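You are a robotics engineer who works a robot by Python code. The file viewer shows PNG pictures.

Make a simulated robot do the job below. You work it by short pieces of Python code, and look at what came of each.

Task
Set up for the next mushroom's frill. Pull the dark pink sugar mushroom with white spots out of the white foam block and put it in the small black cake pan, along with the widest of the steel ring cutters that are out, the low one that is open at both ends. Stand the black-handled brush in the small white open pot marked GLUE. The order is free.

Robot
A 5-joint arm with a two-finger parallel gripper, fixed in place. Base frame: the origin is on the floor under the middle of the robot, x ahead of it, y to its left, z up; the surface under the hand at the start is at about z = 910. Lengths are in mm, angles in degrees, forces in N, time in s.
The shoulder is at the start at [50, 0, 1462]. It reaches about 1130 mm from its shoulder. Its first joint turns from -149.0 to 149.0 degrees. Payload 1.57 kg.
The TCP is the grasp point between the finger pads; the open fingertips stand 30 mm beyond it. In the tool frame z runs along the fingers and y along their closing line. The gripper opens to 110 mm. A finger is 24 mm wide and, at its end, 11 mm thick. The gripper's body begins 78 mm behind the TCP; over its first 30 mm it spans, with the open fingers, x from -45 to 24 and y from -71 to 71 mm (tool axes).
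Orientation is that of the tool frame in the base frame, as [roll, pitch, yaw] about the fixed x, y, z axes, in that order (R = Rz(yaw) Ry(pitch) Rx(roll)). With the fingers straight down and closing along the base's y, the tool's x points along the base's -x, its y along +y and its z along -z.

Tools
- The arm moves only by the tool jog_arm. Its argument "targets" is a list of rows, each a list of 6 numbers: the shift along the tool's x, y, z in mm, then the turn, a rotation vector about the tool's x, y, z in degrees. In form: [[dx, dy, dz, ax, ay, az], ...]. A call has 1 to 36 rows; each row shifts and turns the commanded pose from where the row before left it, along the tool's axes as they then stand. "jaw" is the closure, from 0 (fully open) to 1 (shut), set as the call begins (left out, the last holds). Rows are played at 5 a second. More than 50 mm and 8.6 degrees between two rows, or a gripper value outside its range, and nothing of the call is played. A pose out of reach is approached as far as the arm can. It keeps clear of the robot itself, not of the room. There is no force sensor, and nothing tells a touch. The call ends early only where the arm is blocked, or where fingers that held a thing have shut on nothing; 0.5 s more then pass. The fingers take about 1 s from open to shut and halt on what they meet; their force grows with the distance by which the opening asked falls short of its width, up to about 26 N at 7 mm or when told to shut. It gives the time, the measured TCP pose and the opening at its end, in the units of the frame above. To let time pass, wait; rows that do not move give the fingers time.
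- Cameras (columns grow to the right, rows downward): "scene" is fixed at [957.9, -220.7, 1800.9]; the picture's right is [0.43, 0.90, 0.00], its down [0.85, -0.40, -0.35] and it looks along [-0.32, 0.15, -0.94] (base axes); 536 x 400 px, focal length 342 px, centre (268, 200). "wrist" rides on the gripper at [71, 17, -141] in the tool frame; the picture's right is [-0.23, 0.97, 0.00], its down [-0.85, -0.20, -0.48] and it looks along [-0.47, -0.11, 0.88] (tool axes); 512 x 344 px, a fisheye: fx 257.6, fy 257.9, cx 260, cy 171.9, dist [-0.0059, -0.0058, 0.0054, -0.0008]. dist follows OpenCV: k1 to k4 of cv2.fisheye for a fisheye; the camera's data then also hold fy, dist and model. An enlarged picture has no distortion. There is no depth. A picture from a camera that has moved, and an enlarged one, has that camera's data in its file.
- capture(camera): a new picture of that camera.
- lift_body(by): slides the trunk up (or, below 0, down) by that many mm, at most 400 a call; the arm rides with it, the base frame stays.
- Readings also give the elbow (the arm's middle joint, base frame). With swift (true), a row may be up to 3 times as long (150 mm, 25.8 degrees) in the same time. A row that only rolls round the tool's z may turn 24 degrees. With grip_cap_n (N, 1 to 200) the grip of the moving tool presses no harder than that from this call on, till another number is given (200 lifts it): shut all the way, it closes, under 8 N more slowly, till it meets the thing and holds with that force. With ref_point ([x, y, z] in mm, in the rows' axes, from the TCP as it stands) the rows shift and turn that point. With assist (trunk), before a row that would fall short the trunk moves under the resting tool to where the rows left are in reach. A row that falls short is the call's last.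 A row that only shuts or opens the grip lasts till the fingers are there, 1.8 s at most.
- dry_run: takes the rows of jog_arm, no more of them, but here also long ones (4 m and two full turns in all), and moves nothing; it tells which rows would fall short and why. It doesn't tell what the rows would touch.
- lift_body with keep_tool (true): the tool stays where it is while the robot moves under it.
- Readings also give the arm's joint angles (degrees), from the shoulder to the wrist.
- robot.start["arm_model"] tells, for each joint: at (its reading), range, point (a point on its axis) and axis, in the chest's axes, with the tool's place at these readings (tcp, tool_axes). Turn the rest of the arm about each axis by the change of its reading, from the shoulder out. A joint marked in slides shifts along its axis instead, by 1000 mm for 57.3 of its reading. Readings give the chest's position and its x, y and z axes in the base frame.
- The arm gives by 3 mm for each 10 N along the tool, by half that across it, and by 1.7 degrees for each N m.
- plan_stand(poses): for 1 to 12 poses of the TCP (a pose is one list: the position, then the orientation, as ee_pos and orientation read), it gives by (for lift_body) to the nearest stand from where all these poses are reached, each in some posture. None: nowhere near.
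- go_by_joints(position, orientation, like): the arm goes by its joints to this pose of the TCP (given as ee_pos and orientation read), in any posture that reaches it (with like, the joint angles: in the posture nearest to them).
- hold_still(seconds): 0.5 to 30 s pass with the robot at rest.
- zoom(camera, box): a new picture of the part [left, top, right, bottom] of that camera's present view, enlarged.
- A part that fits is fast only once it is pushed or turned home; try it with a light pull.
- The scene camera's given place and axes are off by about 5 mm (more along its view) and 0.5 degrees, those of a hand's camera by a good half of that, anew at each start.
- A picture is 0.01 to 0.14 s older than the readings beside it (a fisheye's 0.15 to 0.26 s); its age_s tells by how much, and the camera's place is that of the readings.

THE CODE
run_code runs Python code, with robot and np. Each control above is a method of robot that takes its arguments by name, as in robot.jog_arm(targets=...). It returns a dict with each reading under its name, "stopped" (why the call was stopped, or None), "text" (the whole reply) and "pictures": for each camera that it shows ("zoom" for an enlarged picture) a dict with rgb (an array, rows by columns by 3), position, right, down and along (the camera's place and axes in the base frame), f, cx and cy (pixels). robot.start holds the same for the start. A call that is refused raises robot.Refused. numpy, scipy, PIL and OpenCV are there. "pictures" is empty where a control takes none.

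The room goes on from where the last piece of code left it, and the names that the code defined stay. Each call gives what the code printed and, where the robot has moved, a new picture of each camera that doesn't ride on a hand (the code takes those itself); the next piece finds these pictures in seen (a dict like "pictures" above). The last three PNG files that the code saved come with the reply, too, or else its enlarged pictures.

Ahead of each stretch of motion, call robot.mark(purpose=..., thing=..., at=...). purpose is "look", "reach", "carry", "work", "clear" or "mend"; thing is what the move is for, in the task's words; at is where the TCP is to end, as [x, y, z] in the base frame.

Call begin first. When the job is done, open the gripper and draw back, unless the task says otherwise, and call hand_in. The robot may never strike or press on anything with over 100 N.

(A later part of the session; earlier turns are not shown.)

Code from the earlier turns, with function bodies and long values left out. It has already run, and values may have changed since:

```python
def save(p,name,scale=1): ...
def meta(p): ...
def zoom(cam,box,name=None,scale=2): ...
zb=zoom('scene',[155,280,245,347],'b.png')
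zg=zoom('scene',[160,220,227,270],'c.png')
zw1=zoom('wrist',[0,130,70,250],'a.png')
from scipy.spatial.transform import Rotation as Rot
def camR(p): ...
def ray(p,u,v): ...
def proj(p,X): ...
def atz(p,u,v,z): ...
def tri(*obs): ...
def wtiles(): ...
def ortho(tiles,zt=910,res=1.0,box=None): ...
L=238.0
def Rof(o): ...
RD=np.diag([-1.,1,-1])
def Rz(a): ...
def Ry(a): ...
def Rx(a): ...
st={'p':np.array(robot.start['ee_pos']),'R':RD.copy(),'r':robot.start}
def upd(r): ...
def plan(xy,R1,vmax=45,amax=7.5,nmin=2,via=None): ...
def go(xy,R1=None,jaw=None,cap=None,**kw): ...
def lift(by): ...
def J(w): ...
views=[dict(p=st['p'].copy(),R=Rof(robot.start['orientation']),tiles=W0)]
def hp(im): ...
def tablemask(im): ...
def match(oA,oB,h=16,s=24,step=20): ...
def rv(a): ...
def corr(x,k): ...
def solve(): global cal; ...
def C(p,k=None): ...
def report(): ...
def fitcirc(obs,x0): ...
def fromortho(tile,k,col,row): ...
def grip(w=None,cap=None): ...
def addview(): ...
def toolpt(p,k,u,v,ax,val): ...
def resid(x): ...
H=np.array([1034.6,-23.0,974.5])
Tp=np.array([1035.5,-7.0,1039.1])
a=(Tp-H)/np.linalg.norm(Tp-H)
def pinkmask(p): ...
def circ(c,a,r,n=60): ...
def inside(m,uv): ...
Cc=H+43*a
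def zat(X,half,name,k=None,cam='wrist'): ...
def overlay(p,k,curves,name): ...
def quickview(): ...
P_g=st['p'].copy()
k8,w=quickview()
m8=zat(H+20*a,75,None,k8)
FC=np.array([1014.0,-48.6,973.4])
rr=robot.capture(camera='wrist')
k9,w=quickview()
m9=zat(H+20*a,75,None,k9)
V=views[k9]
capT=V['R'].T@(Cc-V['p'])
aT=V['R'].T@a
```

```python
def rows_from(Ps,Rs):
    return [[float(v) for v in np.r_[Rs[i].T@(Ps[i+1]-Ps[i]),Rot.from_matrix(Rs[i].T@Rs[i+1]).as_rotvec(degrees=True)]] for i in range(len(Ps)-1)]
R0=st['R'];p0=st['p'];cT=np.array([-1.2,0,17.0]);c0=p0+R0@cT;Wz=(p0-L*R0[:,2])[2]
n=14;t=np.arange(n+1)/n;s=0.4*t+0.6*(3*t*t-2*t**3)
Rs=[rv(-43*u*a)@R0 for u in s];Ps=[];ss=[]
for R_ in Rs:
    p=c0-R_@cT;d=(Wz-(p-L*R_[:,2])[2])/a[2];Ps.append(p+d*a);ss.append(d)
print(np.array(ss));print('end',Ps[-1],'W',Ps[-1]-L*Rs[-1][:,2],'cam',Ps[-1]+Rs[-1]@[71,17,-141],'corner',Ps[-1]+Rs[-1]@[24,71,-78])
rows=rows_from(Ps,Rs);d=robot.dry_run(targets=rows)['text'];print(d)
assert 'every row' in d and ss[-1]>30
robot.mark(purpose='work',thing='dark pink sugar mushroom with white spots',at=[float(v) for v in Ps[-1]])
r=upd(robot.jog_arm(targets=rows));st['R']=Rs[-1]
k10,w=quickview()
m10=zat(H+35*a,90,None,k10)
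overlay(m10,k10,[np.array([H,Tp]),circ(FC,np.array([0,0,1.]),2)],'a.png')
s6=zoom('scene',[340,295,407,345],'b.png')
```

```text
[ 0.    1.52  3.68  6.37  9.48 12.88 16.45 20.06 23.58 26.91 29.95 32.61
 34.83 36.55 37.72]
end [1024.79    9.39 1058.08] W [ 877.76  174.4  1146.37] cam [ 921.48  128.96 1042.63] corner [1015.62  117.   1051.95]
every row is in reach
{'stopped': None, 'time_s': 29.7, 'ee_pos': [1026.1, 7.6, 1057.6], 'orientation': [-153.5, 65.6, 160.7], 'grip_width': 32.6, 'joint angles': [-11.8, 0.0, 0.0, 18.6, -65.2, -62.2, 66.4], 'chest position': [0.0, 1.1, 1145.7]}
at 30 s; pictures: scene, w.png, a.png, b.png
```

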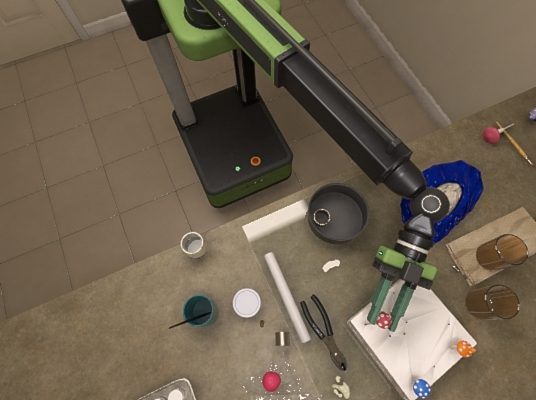

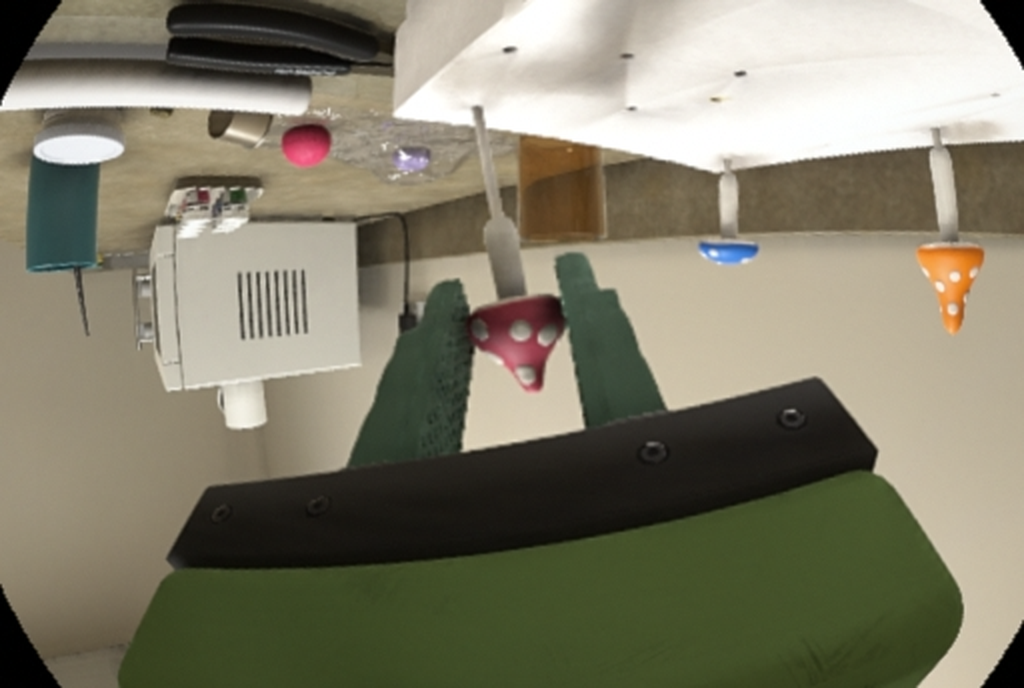

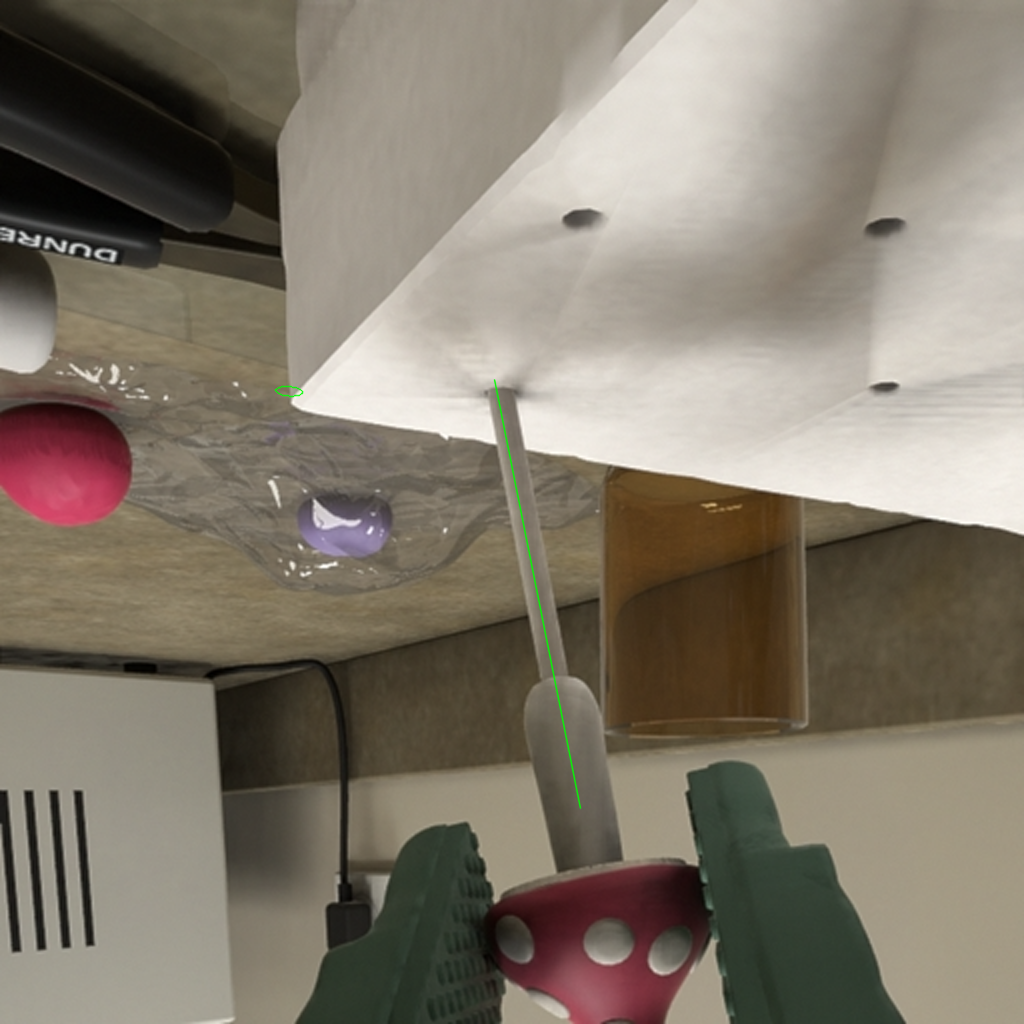

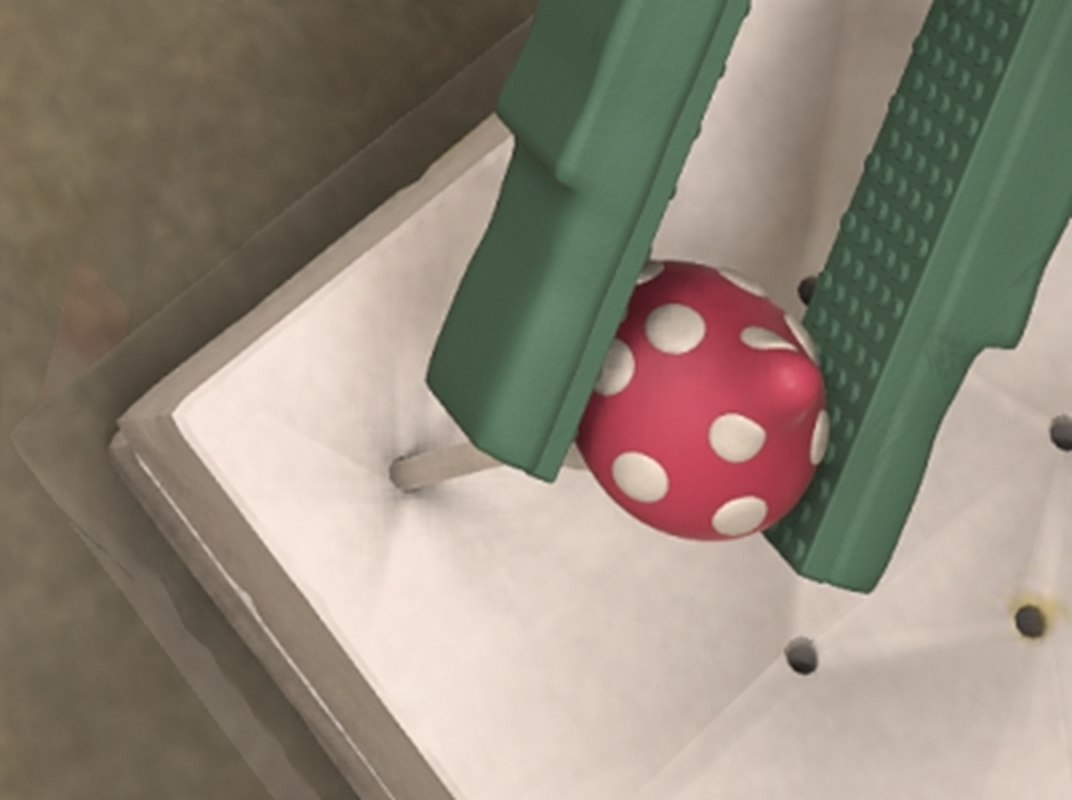

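```python
robot.mark(purpose='work',thing='dark pink sugar mushroom with white spots',at=[1026,8,1080])
r=lift(22)
import time;time.sleep(0.4)
k11,w=quickview()
m11=zat(H+45*a,100,None,k11)
overlay(m11,k11,[circ(FC,np.array([0,0,1.]),2)],'a.png')
s6=zoom('scene',[340,295,407,345],'b.png')
```

```text
{'stopped': None, 'time_s': 30.6, 'ee_pos': [1025.4, 8.2, 1080.8], 'orientation': [-153.7, 65.4, 160.4], 'grip_width': 32.6, 'joint angles': [-11.8, 0.0, 0.0, 18.6, -65.0, -62.2, 66.3], 'chest position': [0.3, -0.2, 1169.7]}
at 31 s; pictures: scene, w.png, a.png, b.png
```

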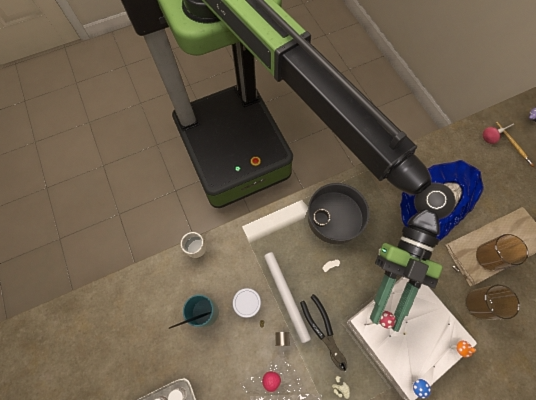

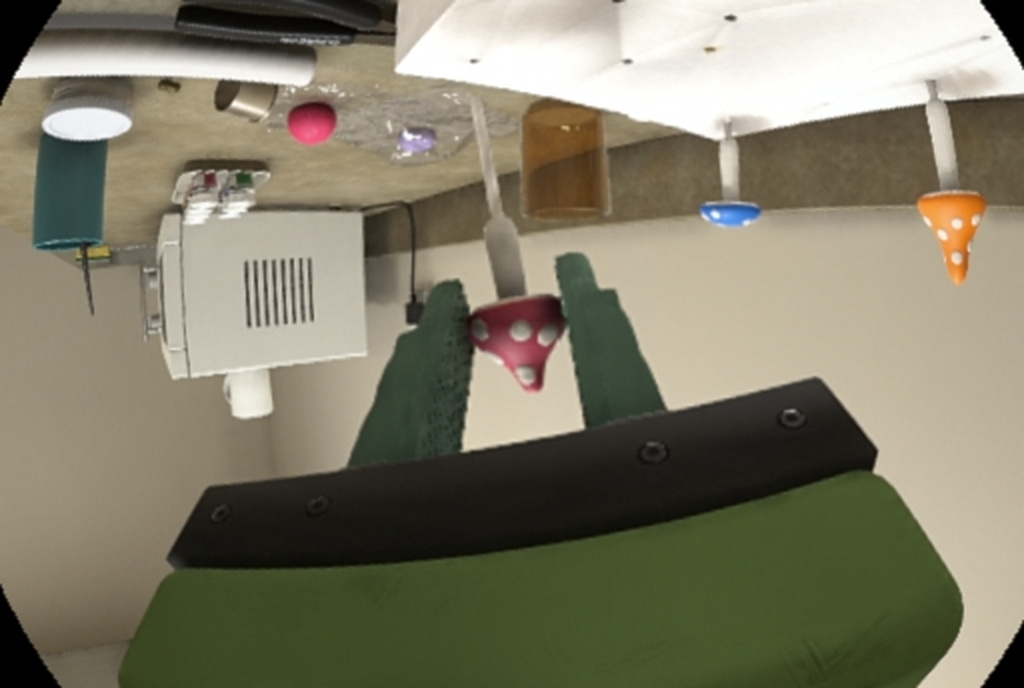

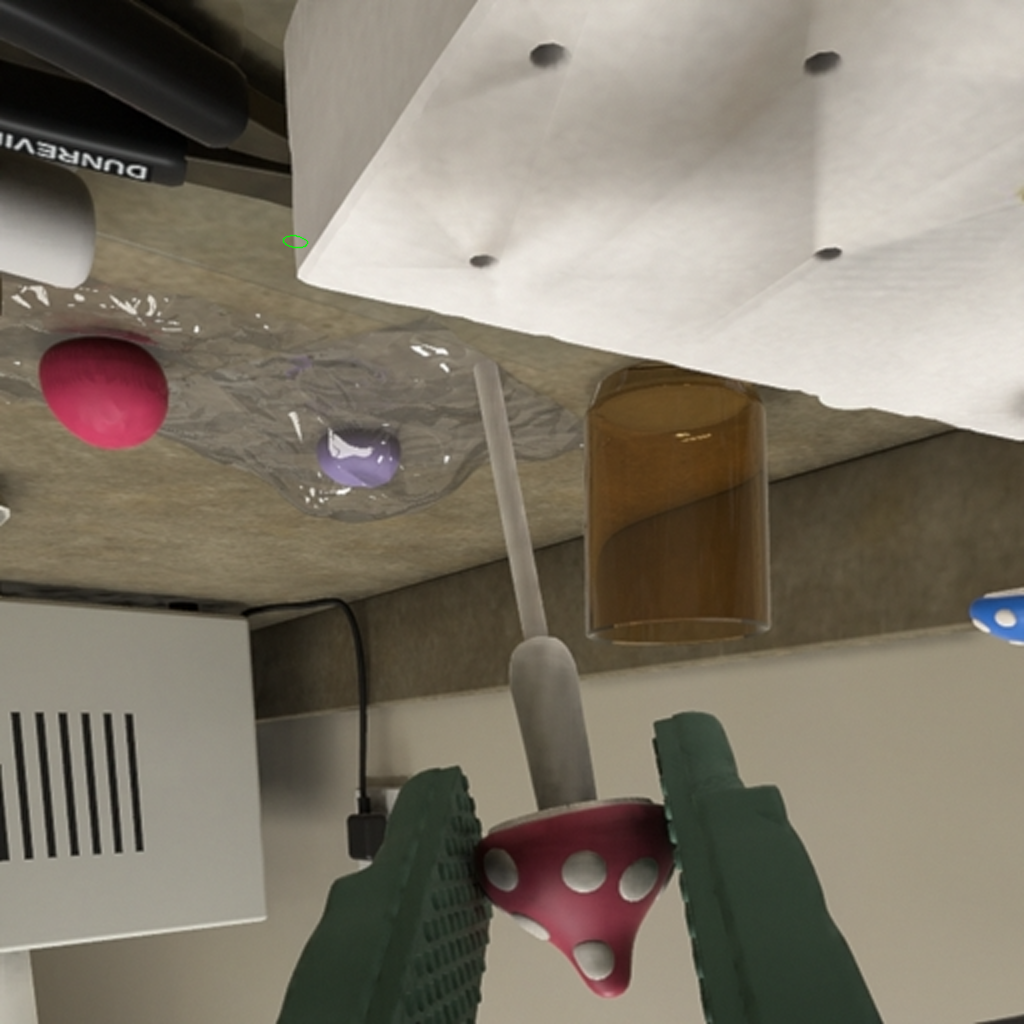

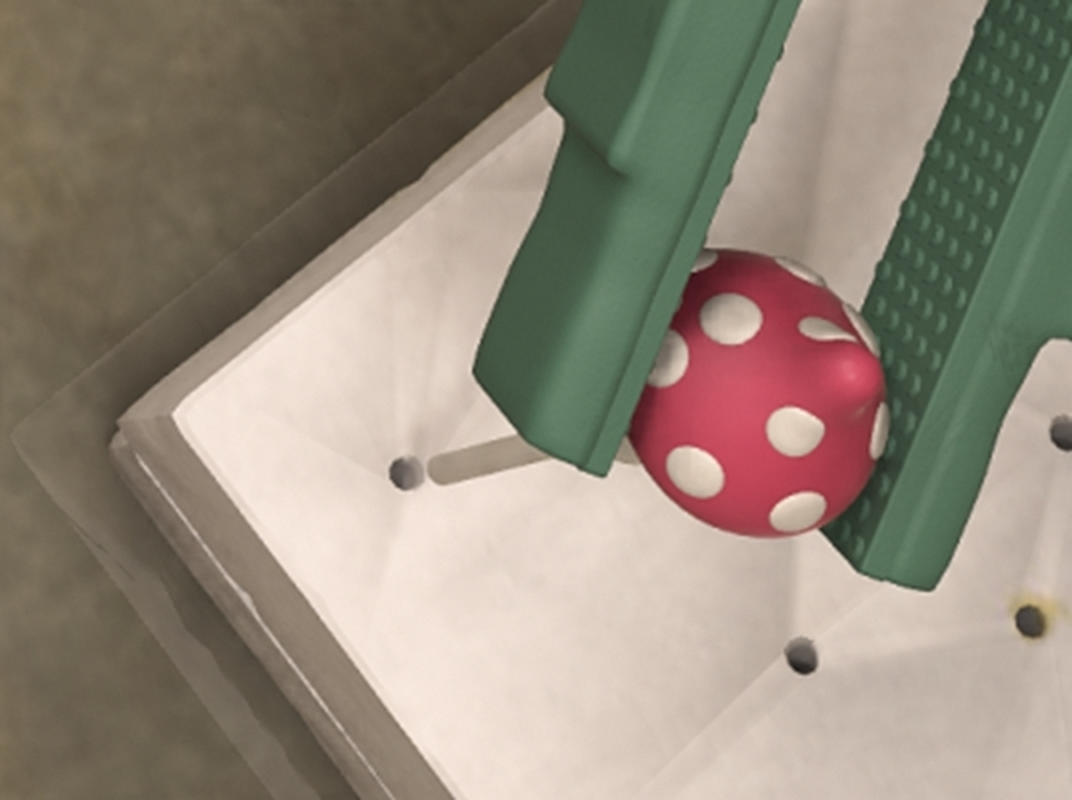

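```python
V=views[k11]
E,e=tri((C(s6),443/2,470/2),(C(m11,k11),485/2,363/2));eT=V['R'].T@(E-V['p']);print('stick end tool',eT,e)
T_,e=tri((C(s6),858/2,372/2),(C(m11,k11),606/2,975/2));tT=V['R'].T@(T_-V['p']);print('tip tool',tT,e)
aT=(tT-eT)/np.linalg.norm(tT-eT);cT=tT-aT*23.5;print(aT,cT,np.linalg.norm(cT-eT))
b11=zat([858,-370,1010],45,'a.png',k11)
zp2=zoom('scene',[290,175,390,250],'b.png')
overlay(zp2,None,[circ(np.array([770,59,968.]),np.array([0,0,1.]),78.6),circ(np.array([760,20,939.5]),np.array([0,0,1.]),21.5),circ(np.array([770,59,912.5]),np.array([0,0,1.]),74)],'b.png')
```

```text
stick end tool [68.74  0.5  58.74] [0.8, 0.8]
tip tool [-21.76   0.61   3.93] [1.2, 1.2]
[-0.86  0.   -0.52] [-1.66  0.58 16.1 ] 82.30164489709583
at 31 s; pictures: a.png, b.png
```

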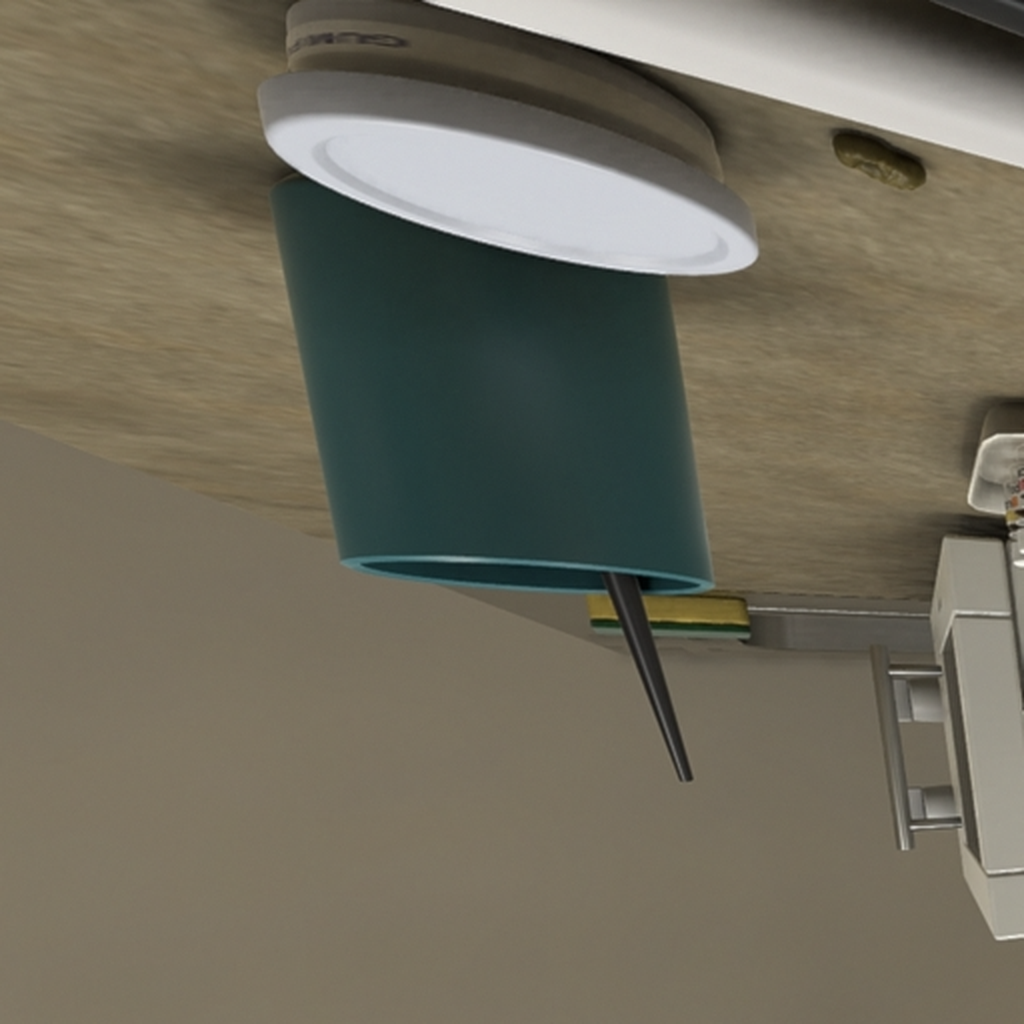

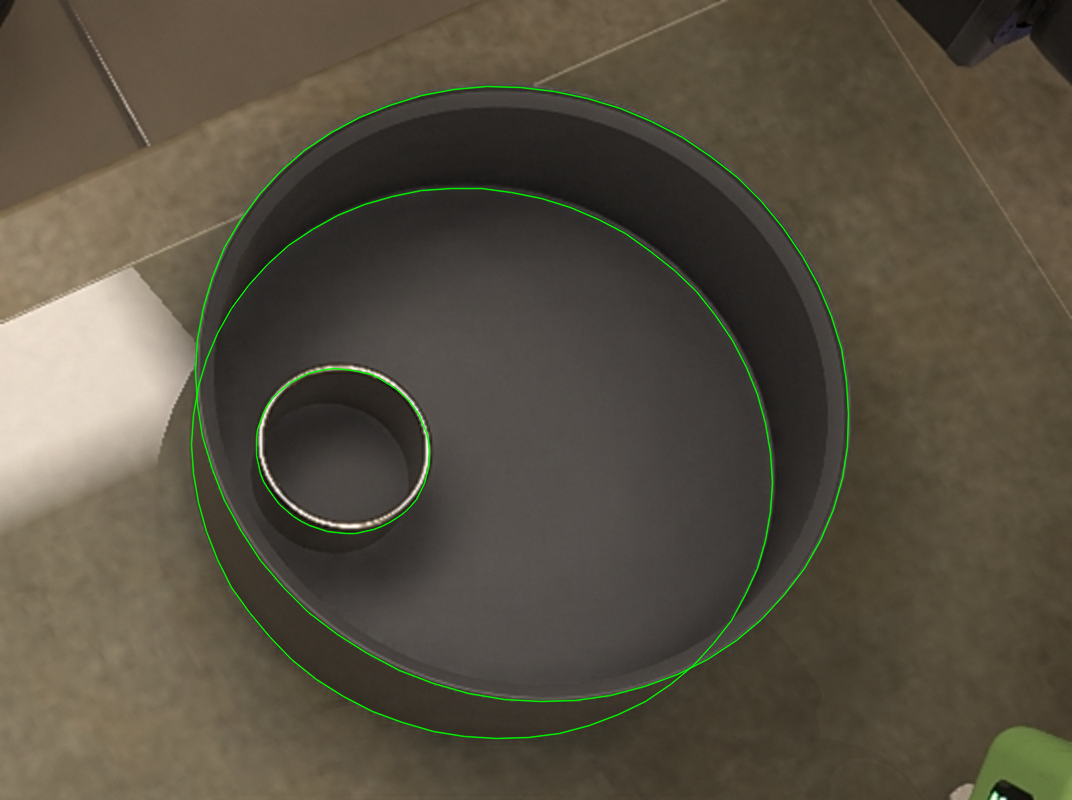

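```python
PAN=np.array([770,59.]);RING=np.array([759,20.5])
def fingerpts(w):
    P=[]
    for s in (-1,1):
        for z_ in np.linspace(30,-50,17):
            th=11 if z_>-2 else 16
            for x_ in (-12,0,12):
                for y_ in (w/2,w/2+th): P.append([x_,s*y_,z_])
    return np.array(P)
mush=np.vstack([circ(cT,aT,17,24),[cT+aT*28],[eT+aT*u for u in np.arange(0,80,5)]])
def placeR(psi): return Rz(psi)@Ry(20)@RD
def clear(x):
    R_=placeR(x[2]);p=np.r_[x[:2],931]-R_@cT
    Q=np.vstack([fingerpts(43),mush])@R_.T+p
    A=Q[Q[:,2]<972];B=Q[Q[:,2]<943]
    return min(74-np.linalg.norm(A[:,:2]-PAN,axis=1).max(),np.linalg.norm(B[:,:2]-RING,axis=1).min()-21.5)
from scipy.optimize import minimize
for psi in (-60,-45,-30,-15,0,15):
    s=minimize(lambda x:-clear(np.r_[x,psi]),[790,72],method='Nelder-Mead');print(psi,s.x,-s.fun)
```

```text
-60 [798.79  61.71] 0.488454269159476
-45 [795.39  65.5 ] 2.973960715802363
-30 [792.37  69.41] 4.462705370977545
-15 [788.97  74.06] 4.923155705166238
0 [784.35  78.69] 4.78038150973407
15 [796.43  66.69] 9.073381012055549
at 31 s; pictures: none, as the robot has not moved
```

```python
best={}
for psi in (-15,0,10,20,30,40,50,60):
    g=max(((clear([x,y,psi]),x,y) for x in range(760,820,2) for y in range(40,105,2)))
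    s=minimize(lambda x:-clear(np.r_[x,psi]),g[1:],method='Nelder-Mead');best[psi]=s.x
    R_=placeR(psi);p=np.r_[s.x,931]-R_@cT
    rows,Ps=plan(p,R_)
    print(psi,s.x,round(-s.fun,1),len(rows),robot.dry_run(targets=rows)['text'][:120])
```

```text
-15 [788.97  74.06] 4.9 16 every row is in reach
0 [802.41  59.58] 5.0 17 would fall short: row 17 (row 17: the arm would meet the robot's body; short by 4.0 mm and 1.0 degrees; no clear posture
10 [798.57  64.63] 7.8 17 would fall short: row 17 (row 17: the arm would meet the robot's body; short by 5.0 mm and 1.0 degrees; no clear posture
20 [794.17  68.42] 10.4 18 would fall short: row 18 (row 18: the arm would meet the robot's body; short by 4.0 mm and 1.0 degrees; no clear posture
30 [786.16  73.94] 11.2 19 every row is in reach
40 [777.55  77.82] 10.4 20 every row is in reach
50 [770.22  80.34] 8.4 21 every row is in reach
60 [762.18  80.88] 6.0 22 every row is in reach
at 31 s; pictures: scene
```

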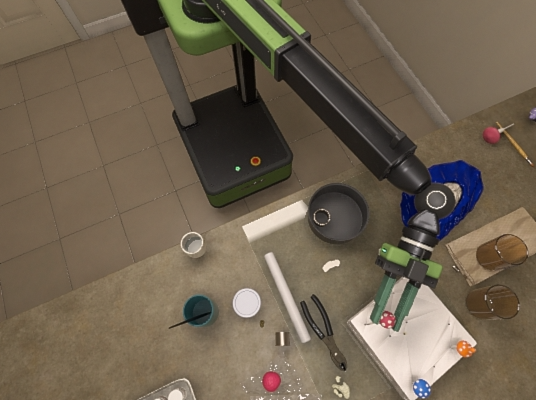

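```python
Rp=placeR(35);Pp=np.r_[782,76,931]-Rp@cT;print(Pp,clear([782,76,35]))
robot.mark(purpose='carry',thing='dark pink sugar mushroom with white spots',at=[float(v) for v in Pp])
r=lift(130)
r=go(Pp,Rp,vmax=40,amax=7)
time.sleep(0.3)
k12,w=quickview()
V=views[k12]
m12=zat(V['p']+V['R']@(cT-30*aT),120,None,k12)
Z=np.array([0,0,1.])
overlay(m12,k12,[circ(np.r_[PAN,968],Z,78.6),circ(np.r_[RING,939.5],Z,21.5),np.array([eT,tT])@V['R'].T+V['p']],'a.png')
c=V['p']+V['R']@cT;print(c,V['p']+V['R']@eT,clear([c[0],c[1],35]),(fingerpts(33)@V['R'].T+V['p'])[:,2].min())
```

```text
[785.57  77.79 946.7 ] 10.721843551263923
{'stopped': None, 'time_s': 32.5, 'ee_pos': [1024.9, 9.1, 1210.2], 'orientation': [-153.6, 65.4, 160.6], 'grip_width': 32.6, 'joint angles': [-11.8, 0.0, 0.0, 18.6, -65.1, -62.2, 66.3], 'chest position': [-1.0, -0.3, 1300.0]}
{'stopped': None, 'time_s': 37.2, 'ee_pos': [785.4, 75.7, 1074.6], 'orientation': [-179.8, -19.9, -144.9], 'grip_width': 32.6, 'joint angles': [-8.8, 0.0, 0.0, 16.6, -9.3, -107.7, -27.7], 'chest position': [-1.0, -0.2, 1299.7]}
[ 781.89   73.88 1058.89] [ 715.99   27.28 1042.76] 9.10306173223703 1042.2167124466073
at 37 s; pictures: scene, w.png, a.png
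```

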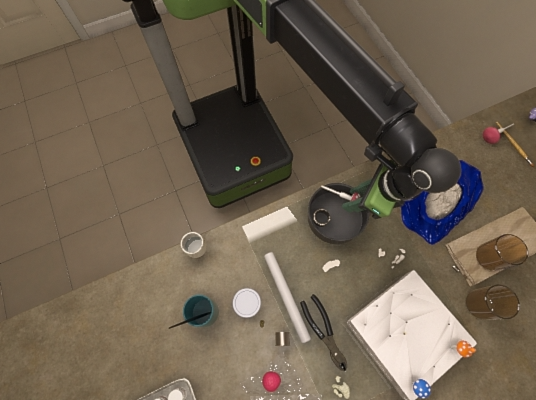

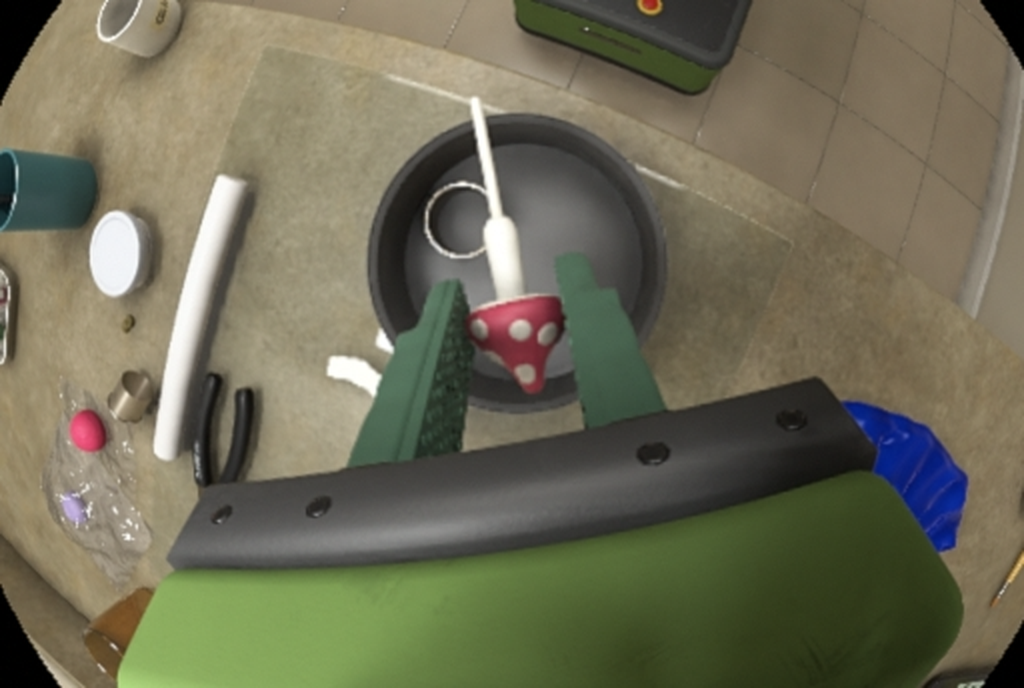

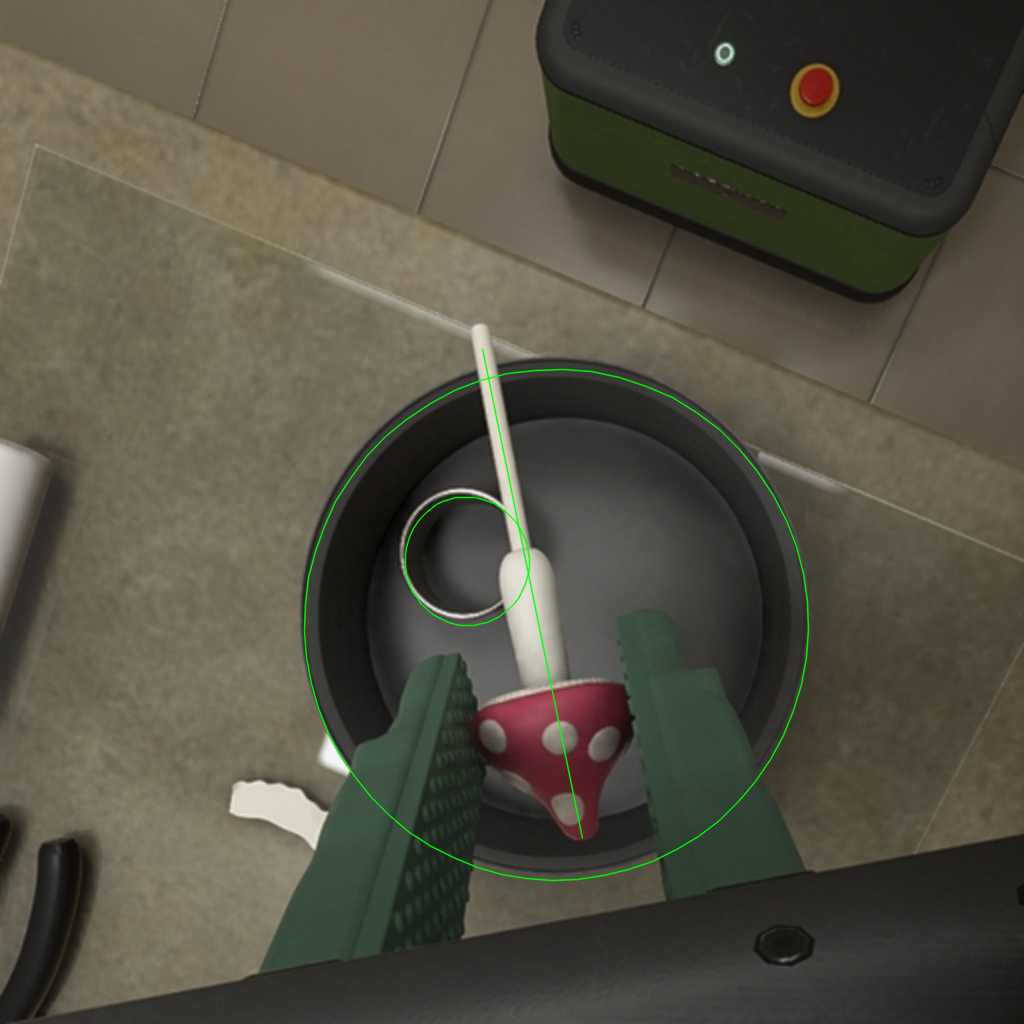

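```python
s12=zoom('scene',[305,170,385,230])
overlay(s12,None,[np.array([eT,tT])@V['R'].T+V['p'],np.array([[12,-16.5,30],[-12,-16.5,30],[-12,-27,30]])@V['R'].T+V['p']],'a.png')
g12=zat([687,-315,940],45,'b.png',k12)
```

```text
at 37 s; pictures: a.png, b.png
```

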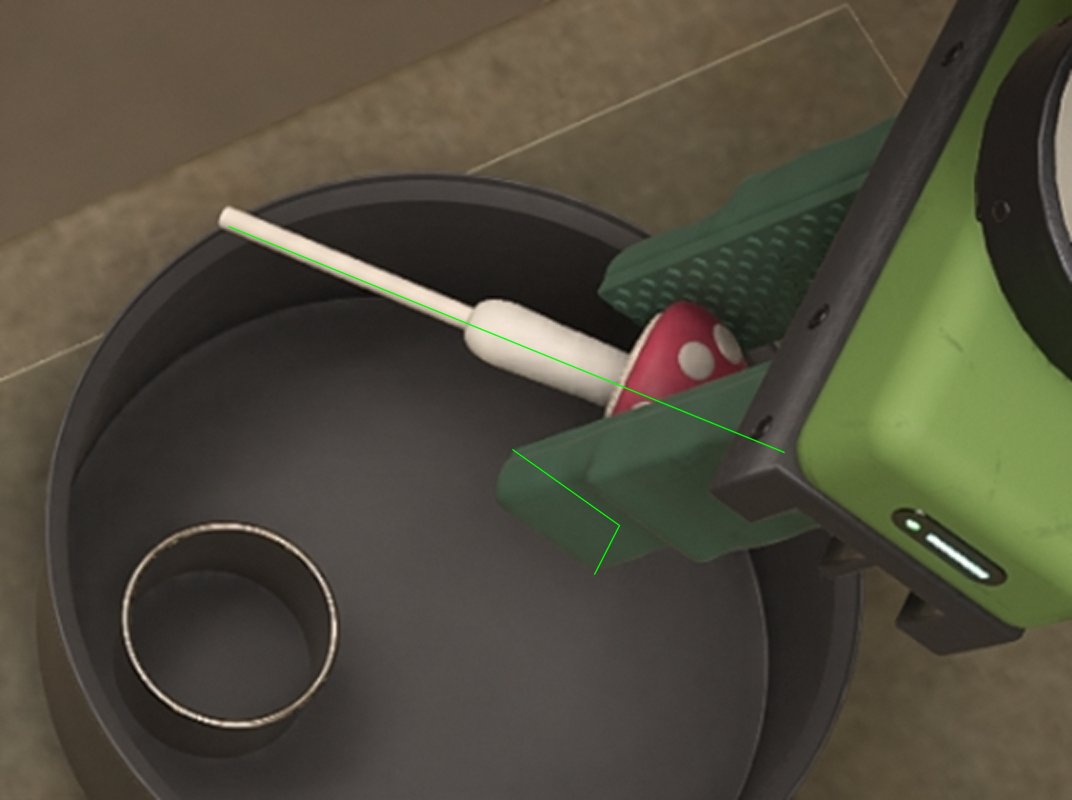

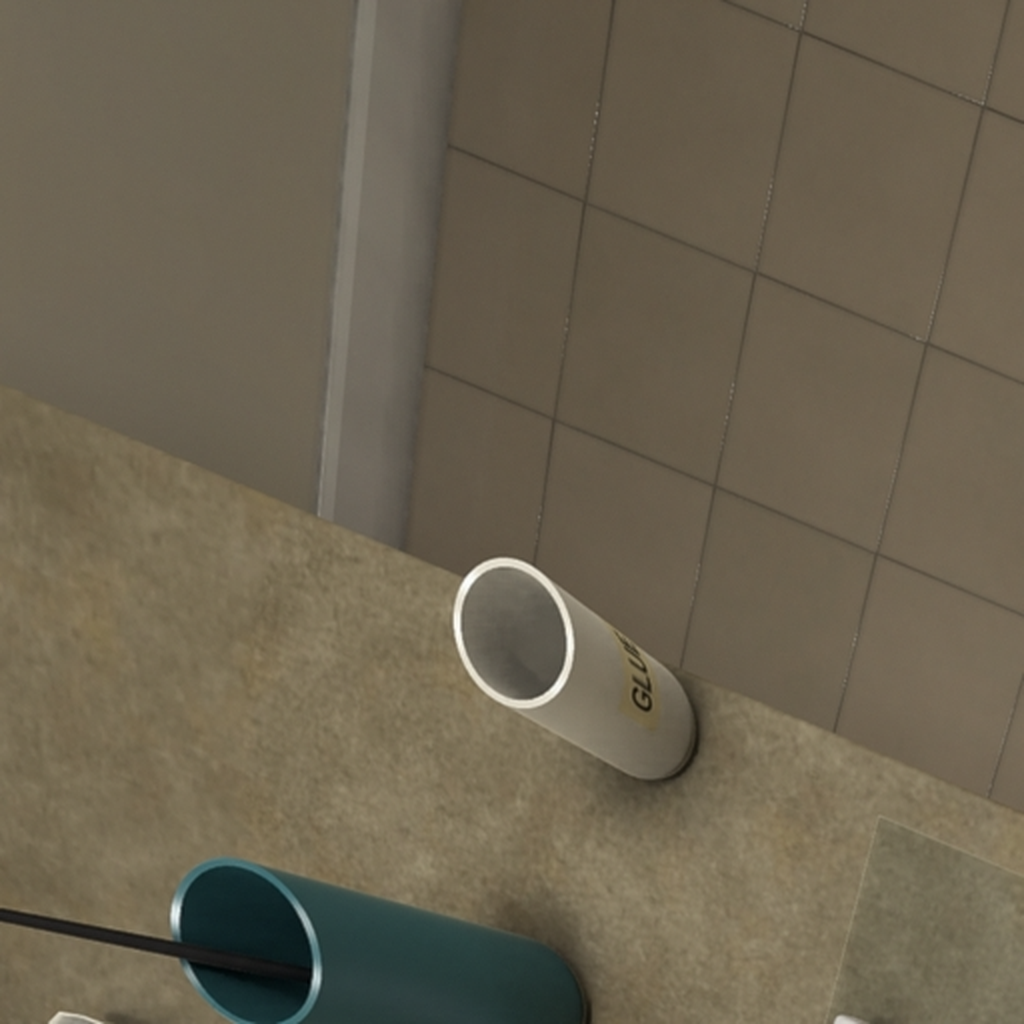

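```python
E,e=tri((C(s12),226/2,214/2),(C(m12,k12),480/2,326/2));print(E,e,np.linalg.norm(E[:2]-PAN))
assert np.linalg.norm(E[:2]-PAN)<69
r=lift(-127)
robot.mark(purpose='clear',thing='dark pink sugar mushroom with white spots',at=[785,76,948])
r=grip(44)
k13,w=quickview()
s13=zoom('scene',[290,175,390,250],'b.png')
report()
print('brush end',tri((C(zb),171/2,572/2),(C(zw1,0),82/2,935/2),(C(b11,k11),686/2,779/2)))
def plane(p,A,B):
    o,d1=ray(p,A[0]/2,A[1]/2);_,d2=ray(p,B[0]/2,B[1]/2);n=np.cross(d1,d2);return o,n/np.linalg.norm(n)
pl=[plane(C(zb),(171,572),(622,403)),plane(C(zw1,0),(82,935),(447,739)),plane(C(b11,k11),(686,779),(619,574)),plane(C(g12,k12),(0,915),(312,974))]
N=np.array([n for o,n in pl]);bd=np.linalg.svd(N)[2][-1];bd*=np.sign(bd[2]);print(bd,np.degrees(N@bd),np.degrees(np.arccos(bd[2])))
for nm,p,pts,z_ in (('glue in',zg,((352,380),(671,355),(520,212),(500,523)),963.5),('teal in',zb,((347,375),(679,350),(520,190),(505,538)),1003.5)):
    print(nm,[atz(C(p),u/2,v/2,z_) for u,v in pts])
```

```text
[ 714.08   26.57 1047.03] [1.0, 1.0] 64.64498902995135
{'stopped': None, 'time_s': 39.1, 'ee_pos': [785.1, 76.0, 948.4], 'orientation': [-179.9, -20.0, -145.0], 'grip_width': 32.6, 'joint angles': [-8.7, 0.0, 0.0, 16.7, -9.2, -107.9, -27.7], 'chest position': [-1.7, -1.2, 1172.0]}
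{'stopped': None, 'time_s': 39.8, 'ee_pos': [784.7, 75.8, 948.3], 'orientation': [-179.9, -20.1, -145.0], 'grip_width': 42.0, 'joint angles': [-8.7, 0.0, 0.0, 16.7, -9.2, -108.0, -27.7], 'chest position': [-1.5, -1.1, 1171.9]}
brush end (array([ 866.06, -406.2 , 1064.58]), [0.4, 0.4])
glue rim (array([ 686.93, -314.38,  963.64]), [0.6, 0.6])
ring top (array([863.21, -86.24, 937.82]), [0.3, 0.3, 0.3])
teal rim (array([ 850.43, -351.37, 1003.51]), [0.7, 0.7])
m hole (array([1034.4 ,  -23.33,  975.13]), [0.1, 0.1])
m tip (array([1035.75,   -6.61, 1038.07]), [0.1, 0.1])
yellow hole (array([1088.41,   46.42,  974.44]), [0.1, 0.1])
foam corner (array([1013.85,  -48.81,  973.56]), [0.1, 0.1])
spot (array([1029.33,  -18.97, 1030.78]), [0.1, 0.1])
spot (array([1034.54,  -26.3 , 1026.9 ]), [0.1, 0.1])
spot (array([1021.16,  -21.8 , 1022.32]), [0.1, 0.1])
spot (array([1019.96,   -8.31, 1022.46]), [0.1, 0.1])
spot (array([1030.26,   -8.73, 1035.27]), [0.1, 0.1])
spot (array([1047.18,  -21.45, 1024.56]), [0.1, 0.1])
brush end (array([ 865.86, -404.22, 1068.53]), [1.3, 3.1, 2.7])
[ 0.05 -0.46  0.89] [ 0.06  1.32  0.13 -1.5 ] 27.677249209562156
glue in [array([ 678.88, -337.62,  963.5 ]), array([ 696.31, -290.75,  963.5 ]), array([ 664.43, -304.19,  963.5 ]), array([ 710.06, -324.43,  963.5 ])]
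teal in [array([ 839.81, -380.03, 1003.5 ]), array([ 861.85, -321.99, 1003.5 ]), array([ 822.08, -338.75, 1003.5 ]), array([ 879.15, -363.31, 1003.5 ])]
at 40 s; pictures: scene, w.png, b.png
```

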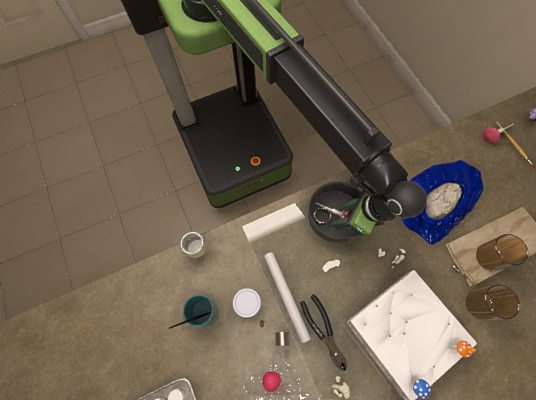

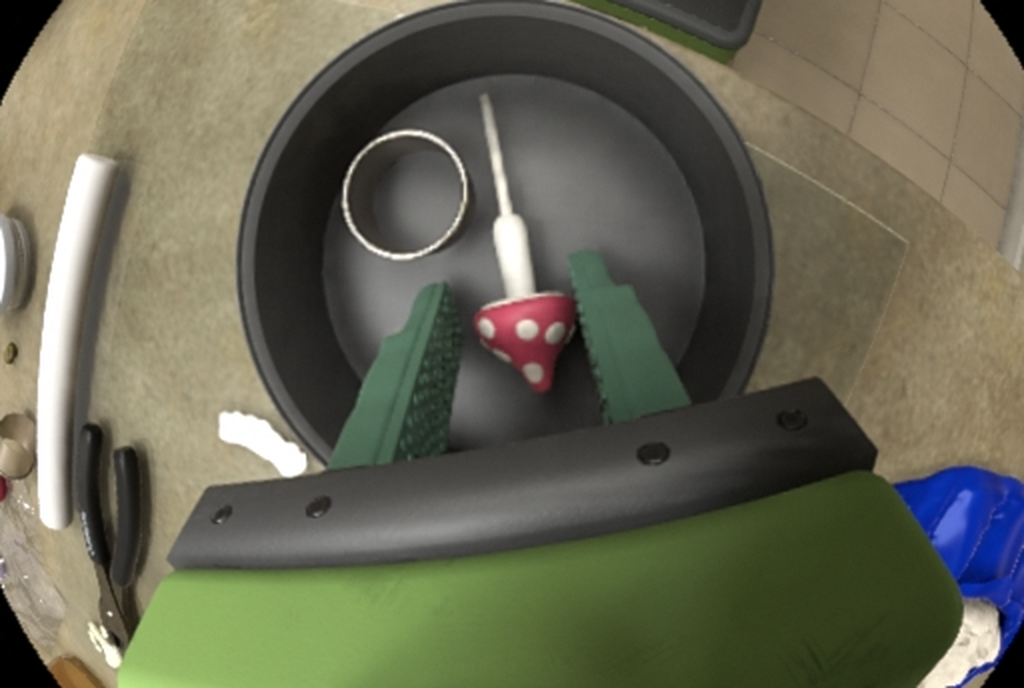

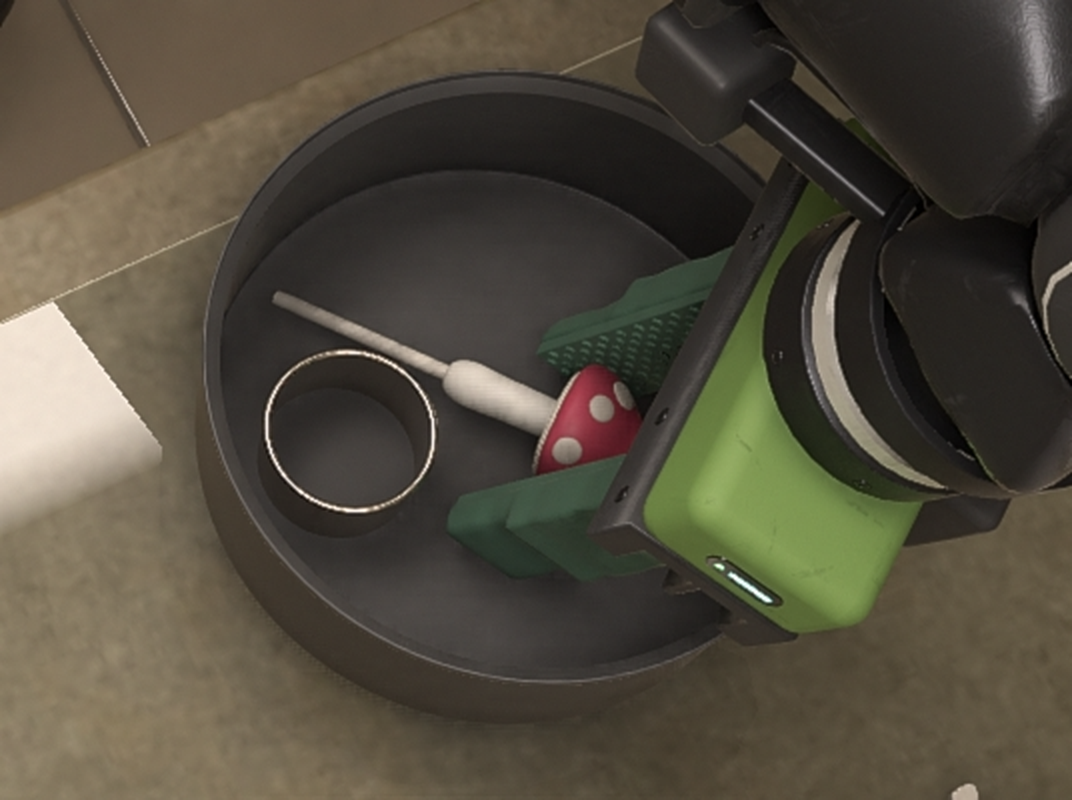

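```python
BE=np.array([866.0,-406.2,1064.6])
psi=np.degrees(np.arctan2(bd[1],bd[0]));print(psi)
Rb=Rz(psi)@Ry(-10)@RD
Pb=BE-50*bd-Rb@np.array([5,0,30.]);Wb=Pb-L*Rb[:,2];print(Pb,Wb,np.hypot(Wb[0]-50,Wb[1]))
rows,Ps=plan(Pb,Rb);d=robot.dry_run(targets=rows)['text'];print(len(rows),d,Ps[:,2].min()+177)
assert 'every row' in d
robot.mark(purpose='clear',thing='dark pink sugar mushroom with white spots',at=[785,76,1125])
r=lift(177)
robot.mark(purpose='reach',thing='black-handled brush',at=[float(v) for v in Pb])
r=go(Pb,Rb,jaw=J(32))
k14=addview();solve()
w=robot.capture(camera='wrist')['pictures']['wrist']; save(w,'w.png',2)
b14=zat(BE-70*bd,100,None,k14)
overlay(b14,k14,[np.array([BE,BE-169*bd]),circ(np.array([850.7,-351,1003.5]),Z,31)],'a.png')
s14=zoom('scene',[290,175,390,250],'b.png')
```

```text
-83.38715960398943
[ 863.29 -382.85 1050.73] [ 858.53 -341.79 1285.12] 877.8089701794895
22 every row is in reach 1112.848904424658
{'stopped': None, 'time_s': 42.3, 'ee_pos': [784.6, 77.1, 1125.4], 'orientation': [-179.9, -20.0, -145.1], 'grip_width': 43.6, 'joint angles': [-8.8, 0.0, 0.0, 16.7, -9.2, -107.8, -27.6], 'chest position': [-0.9, -0.0, 1349.8]}
{'stopped': None, 'time_s': 47.4, 'ee_pos': [864.5, -383.1, 1114.8], 'orientation': [-180.0, 10.1, 96.7], 'grip_width': 31.5, 'joint angles': [22.8, 0.0, 0.0, 20.6, -8.8, -85.1, 60.8], 'chest position': [-0.9, -0.0, 1349.3]}
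matches 115
cal [ -0.19  -2.54   2.21  -0.21   0.47   0.2    1.11   0.7    1.28  -0.35
  -0.15  -0.01 911.35] 
sd [1.07 0.63 0.7  0.04 0.07 0.04 0.35 0.34 0.57 0.06 0.06 0.06 0.71] rms 0.6664369562281972 
views [[ 0.27 -0.95  0.29 -0.08 -0.03 -0.04]
 [-0.4   0.44  0.12  0.11  0.07  0.05]
 [-0.47 -0.32  1.14 -0.02  0.06  0.02]
 [ 0.23 -0.1  -8.41 -0.01 -0.05  0.02]
 [ 0.42 -0.18 -0.72  0.01 -0.05 -0.07]
 [-0.5   0.37 -0.81  0.03  0.23  0.14]
 [ 0.   -0.   -0.    0.   -0.   -0.  ]
 [-0.    0.   -0.   -0.   -0.    0.  ]
 [ 0.    0.    0.    0.   -0.   -0.  ]
 [-0.    0.    0.   -0.   -0.   -0.  ]
 [-0.   -0.    0.   -0.   -0.    0.  ]
 [ 0.   -0.    0.    0.    0.    0.  ]
 [ 0.    0.   -0.    0.    0.   -0.  ]
 [ 0.    0.    0.   -0.   -0.    0.  ]
 [ 0.28 -0.51  0.35 -0.09  0.05 -0.07]] 
fing [ 0.95 -0.14  0.24  1.19  0.63  0.12  0.52 -0.29  0.02  0.83 -0.6  -0.99
  1.16  0.34 -0.06]
at 47 s; pictures: scene, w.png, a.png, b.png
```

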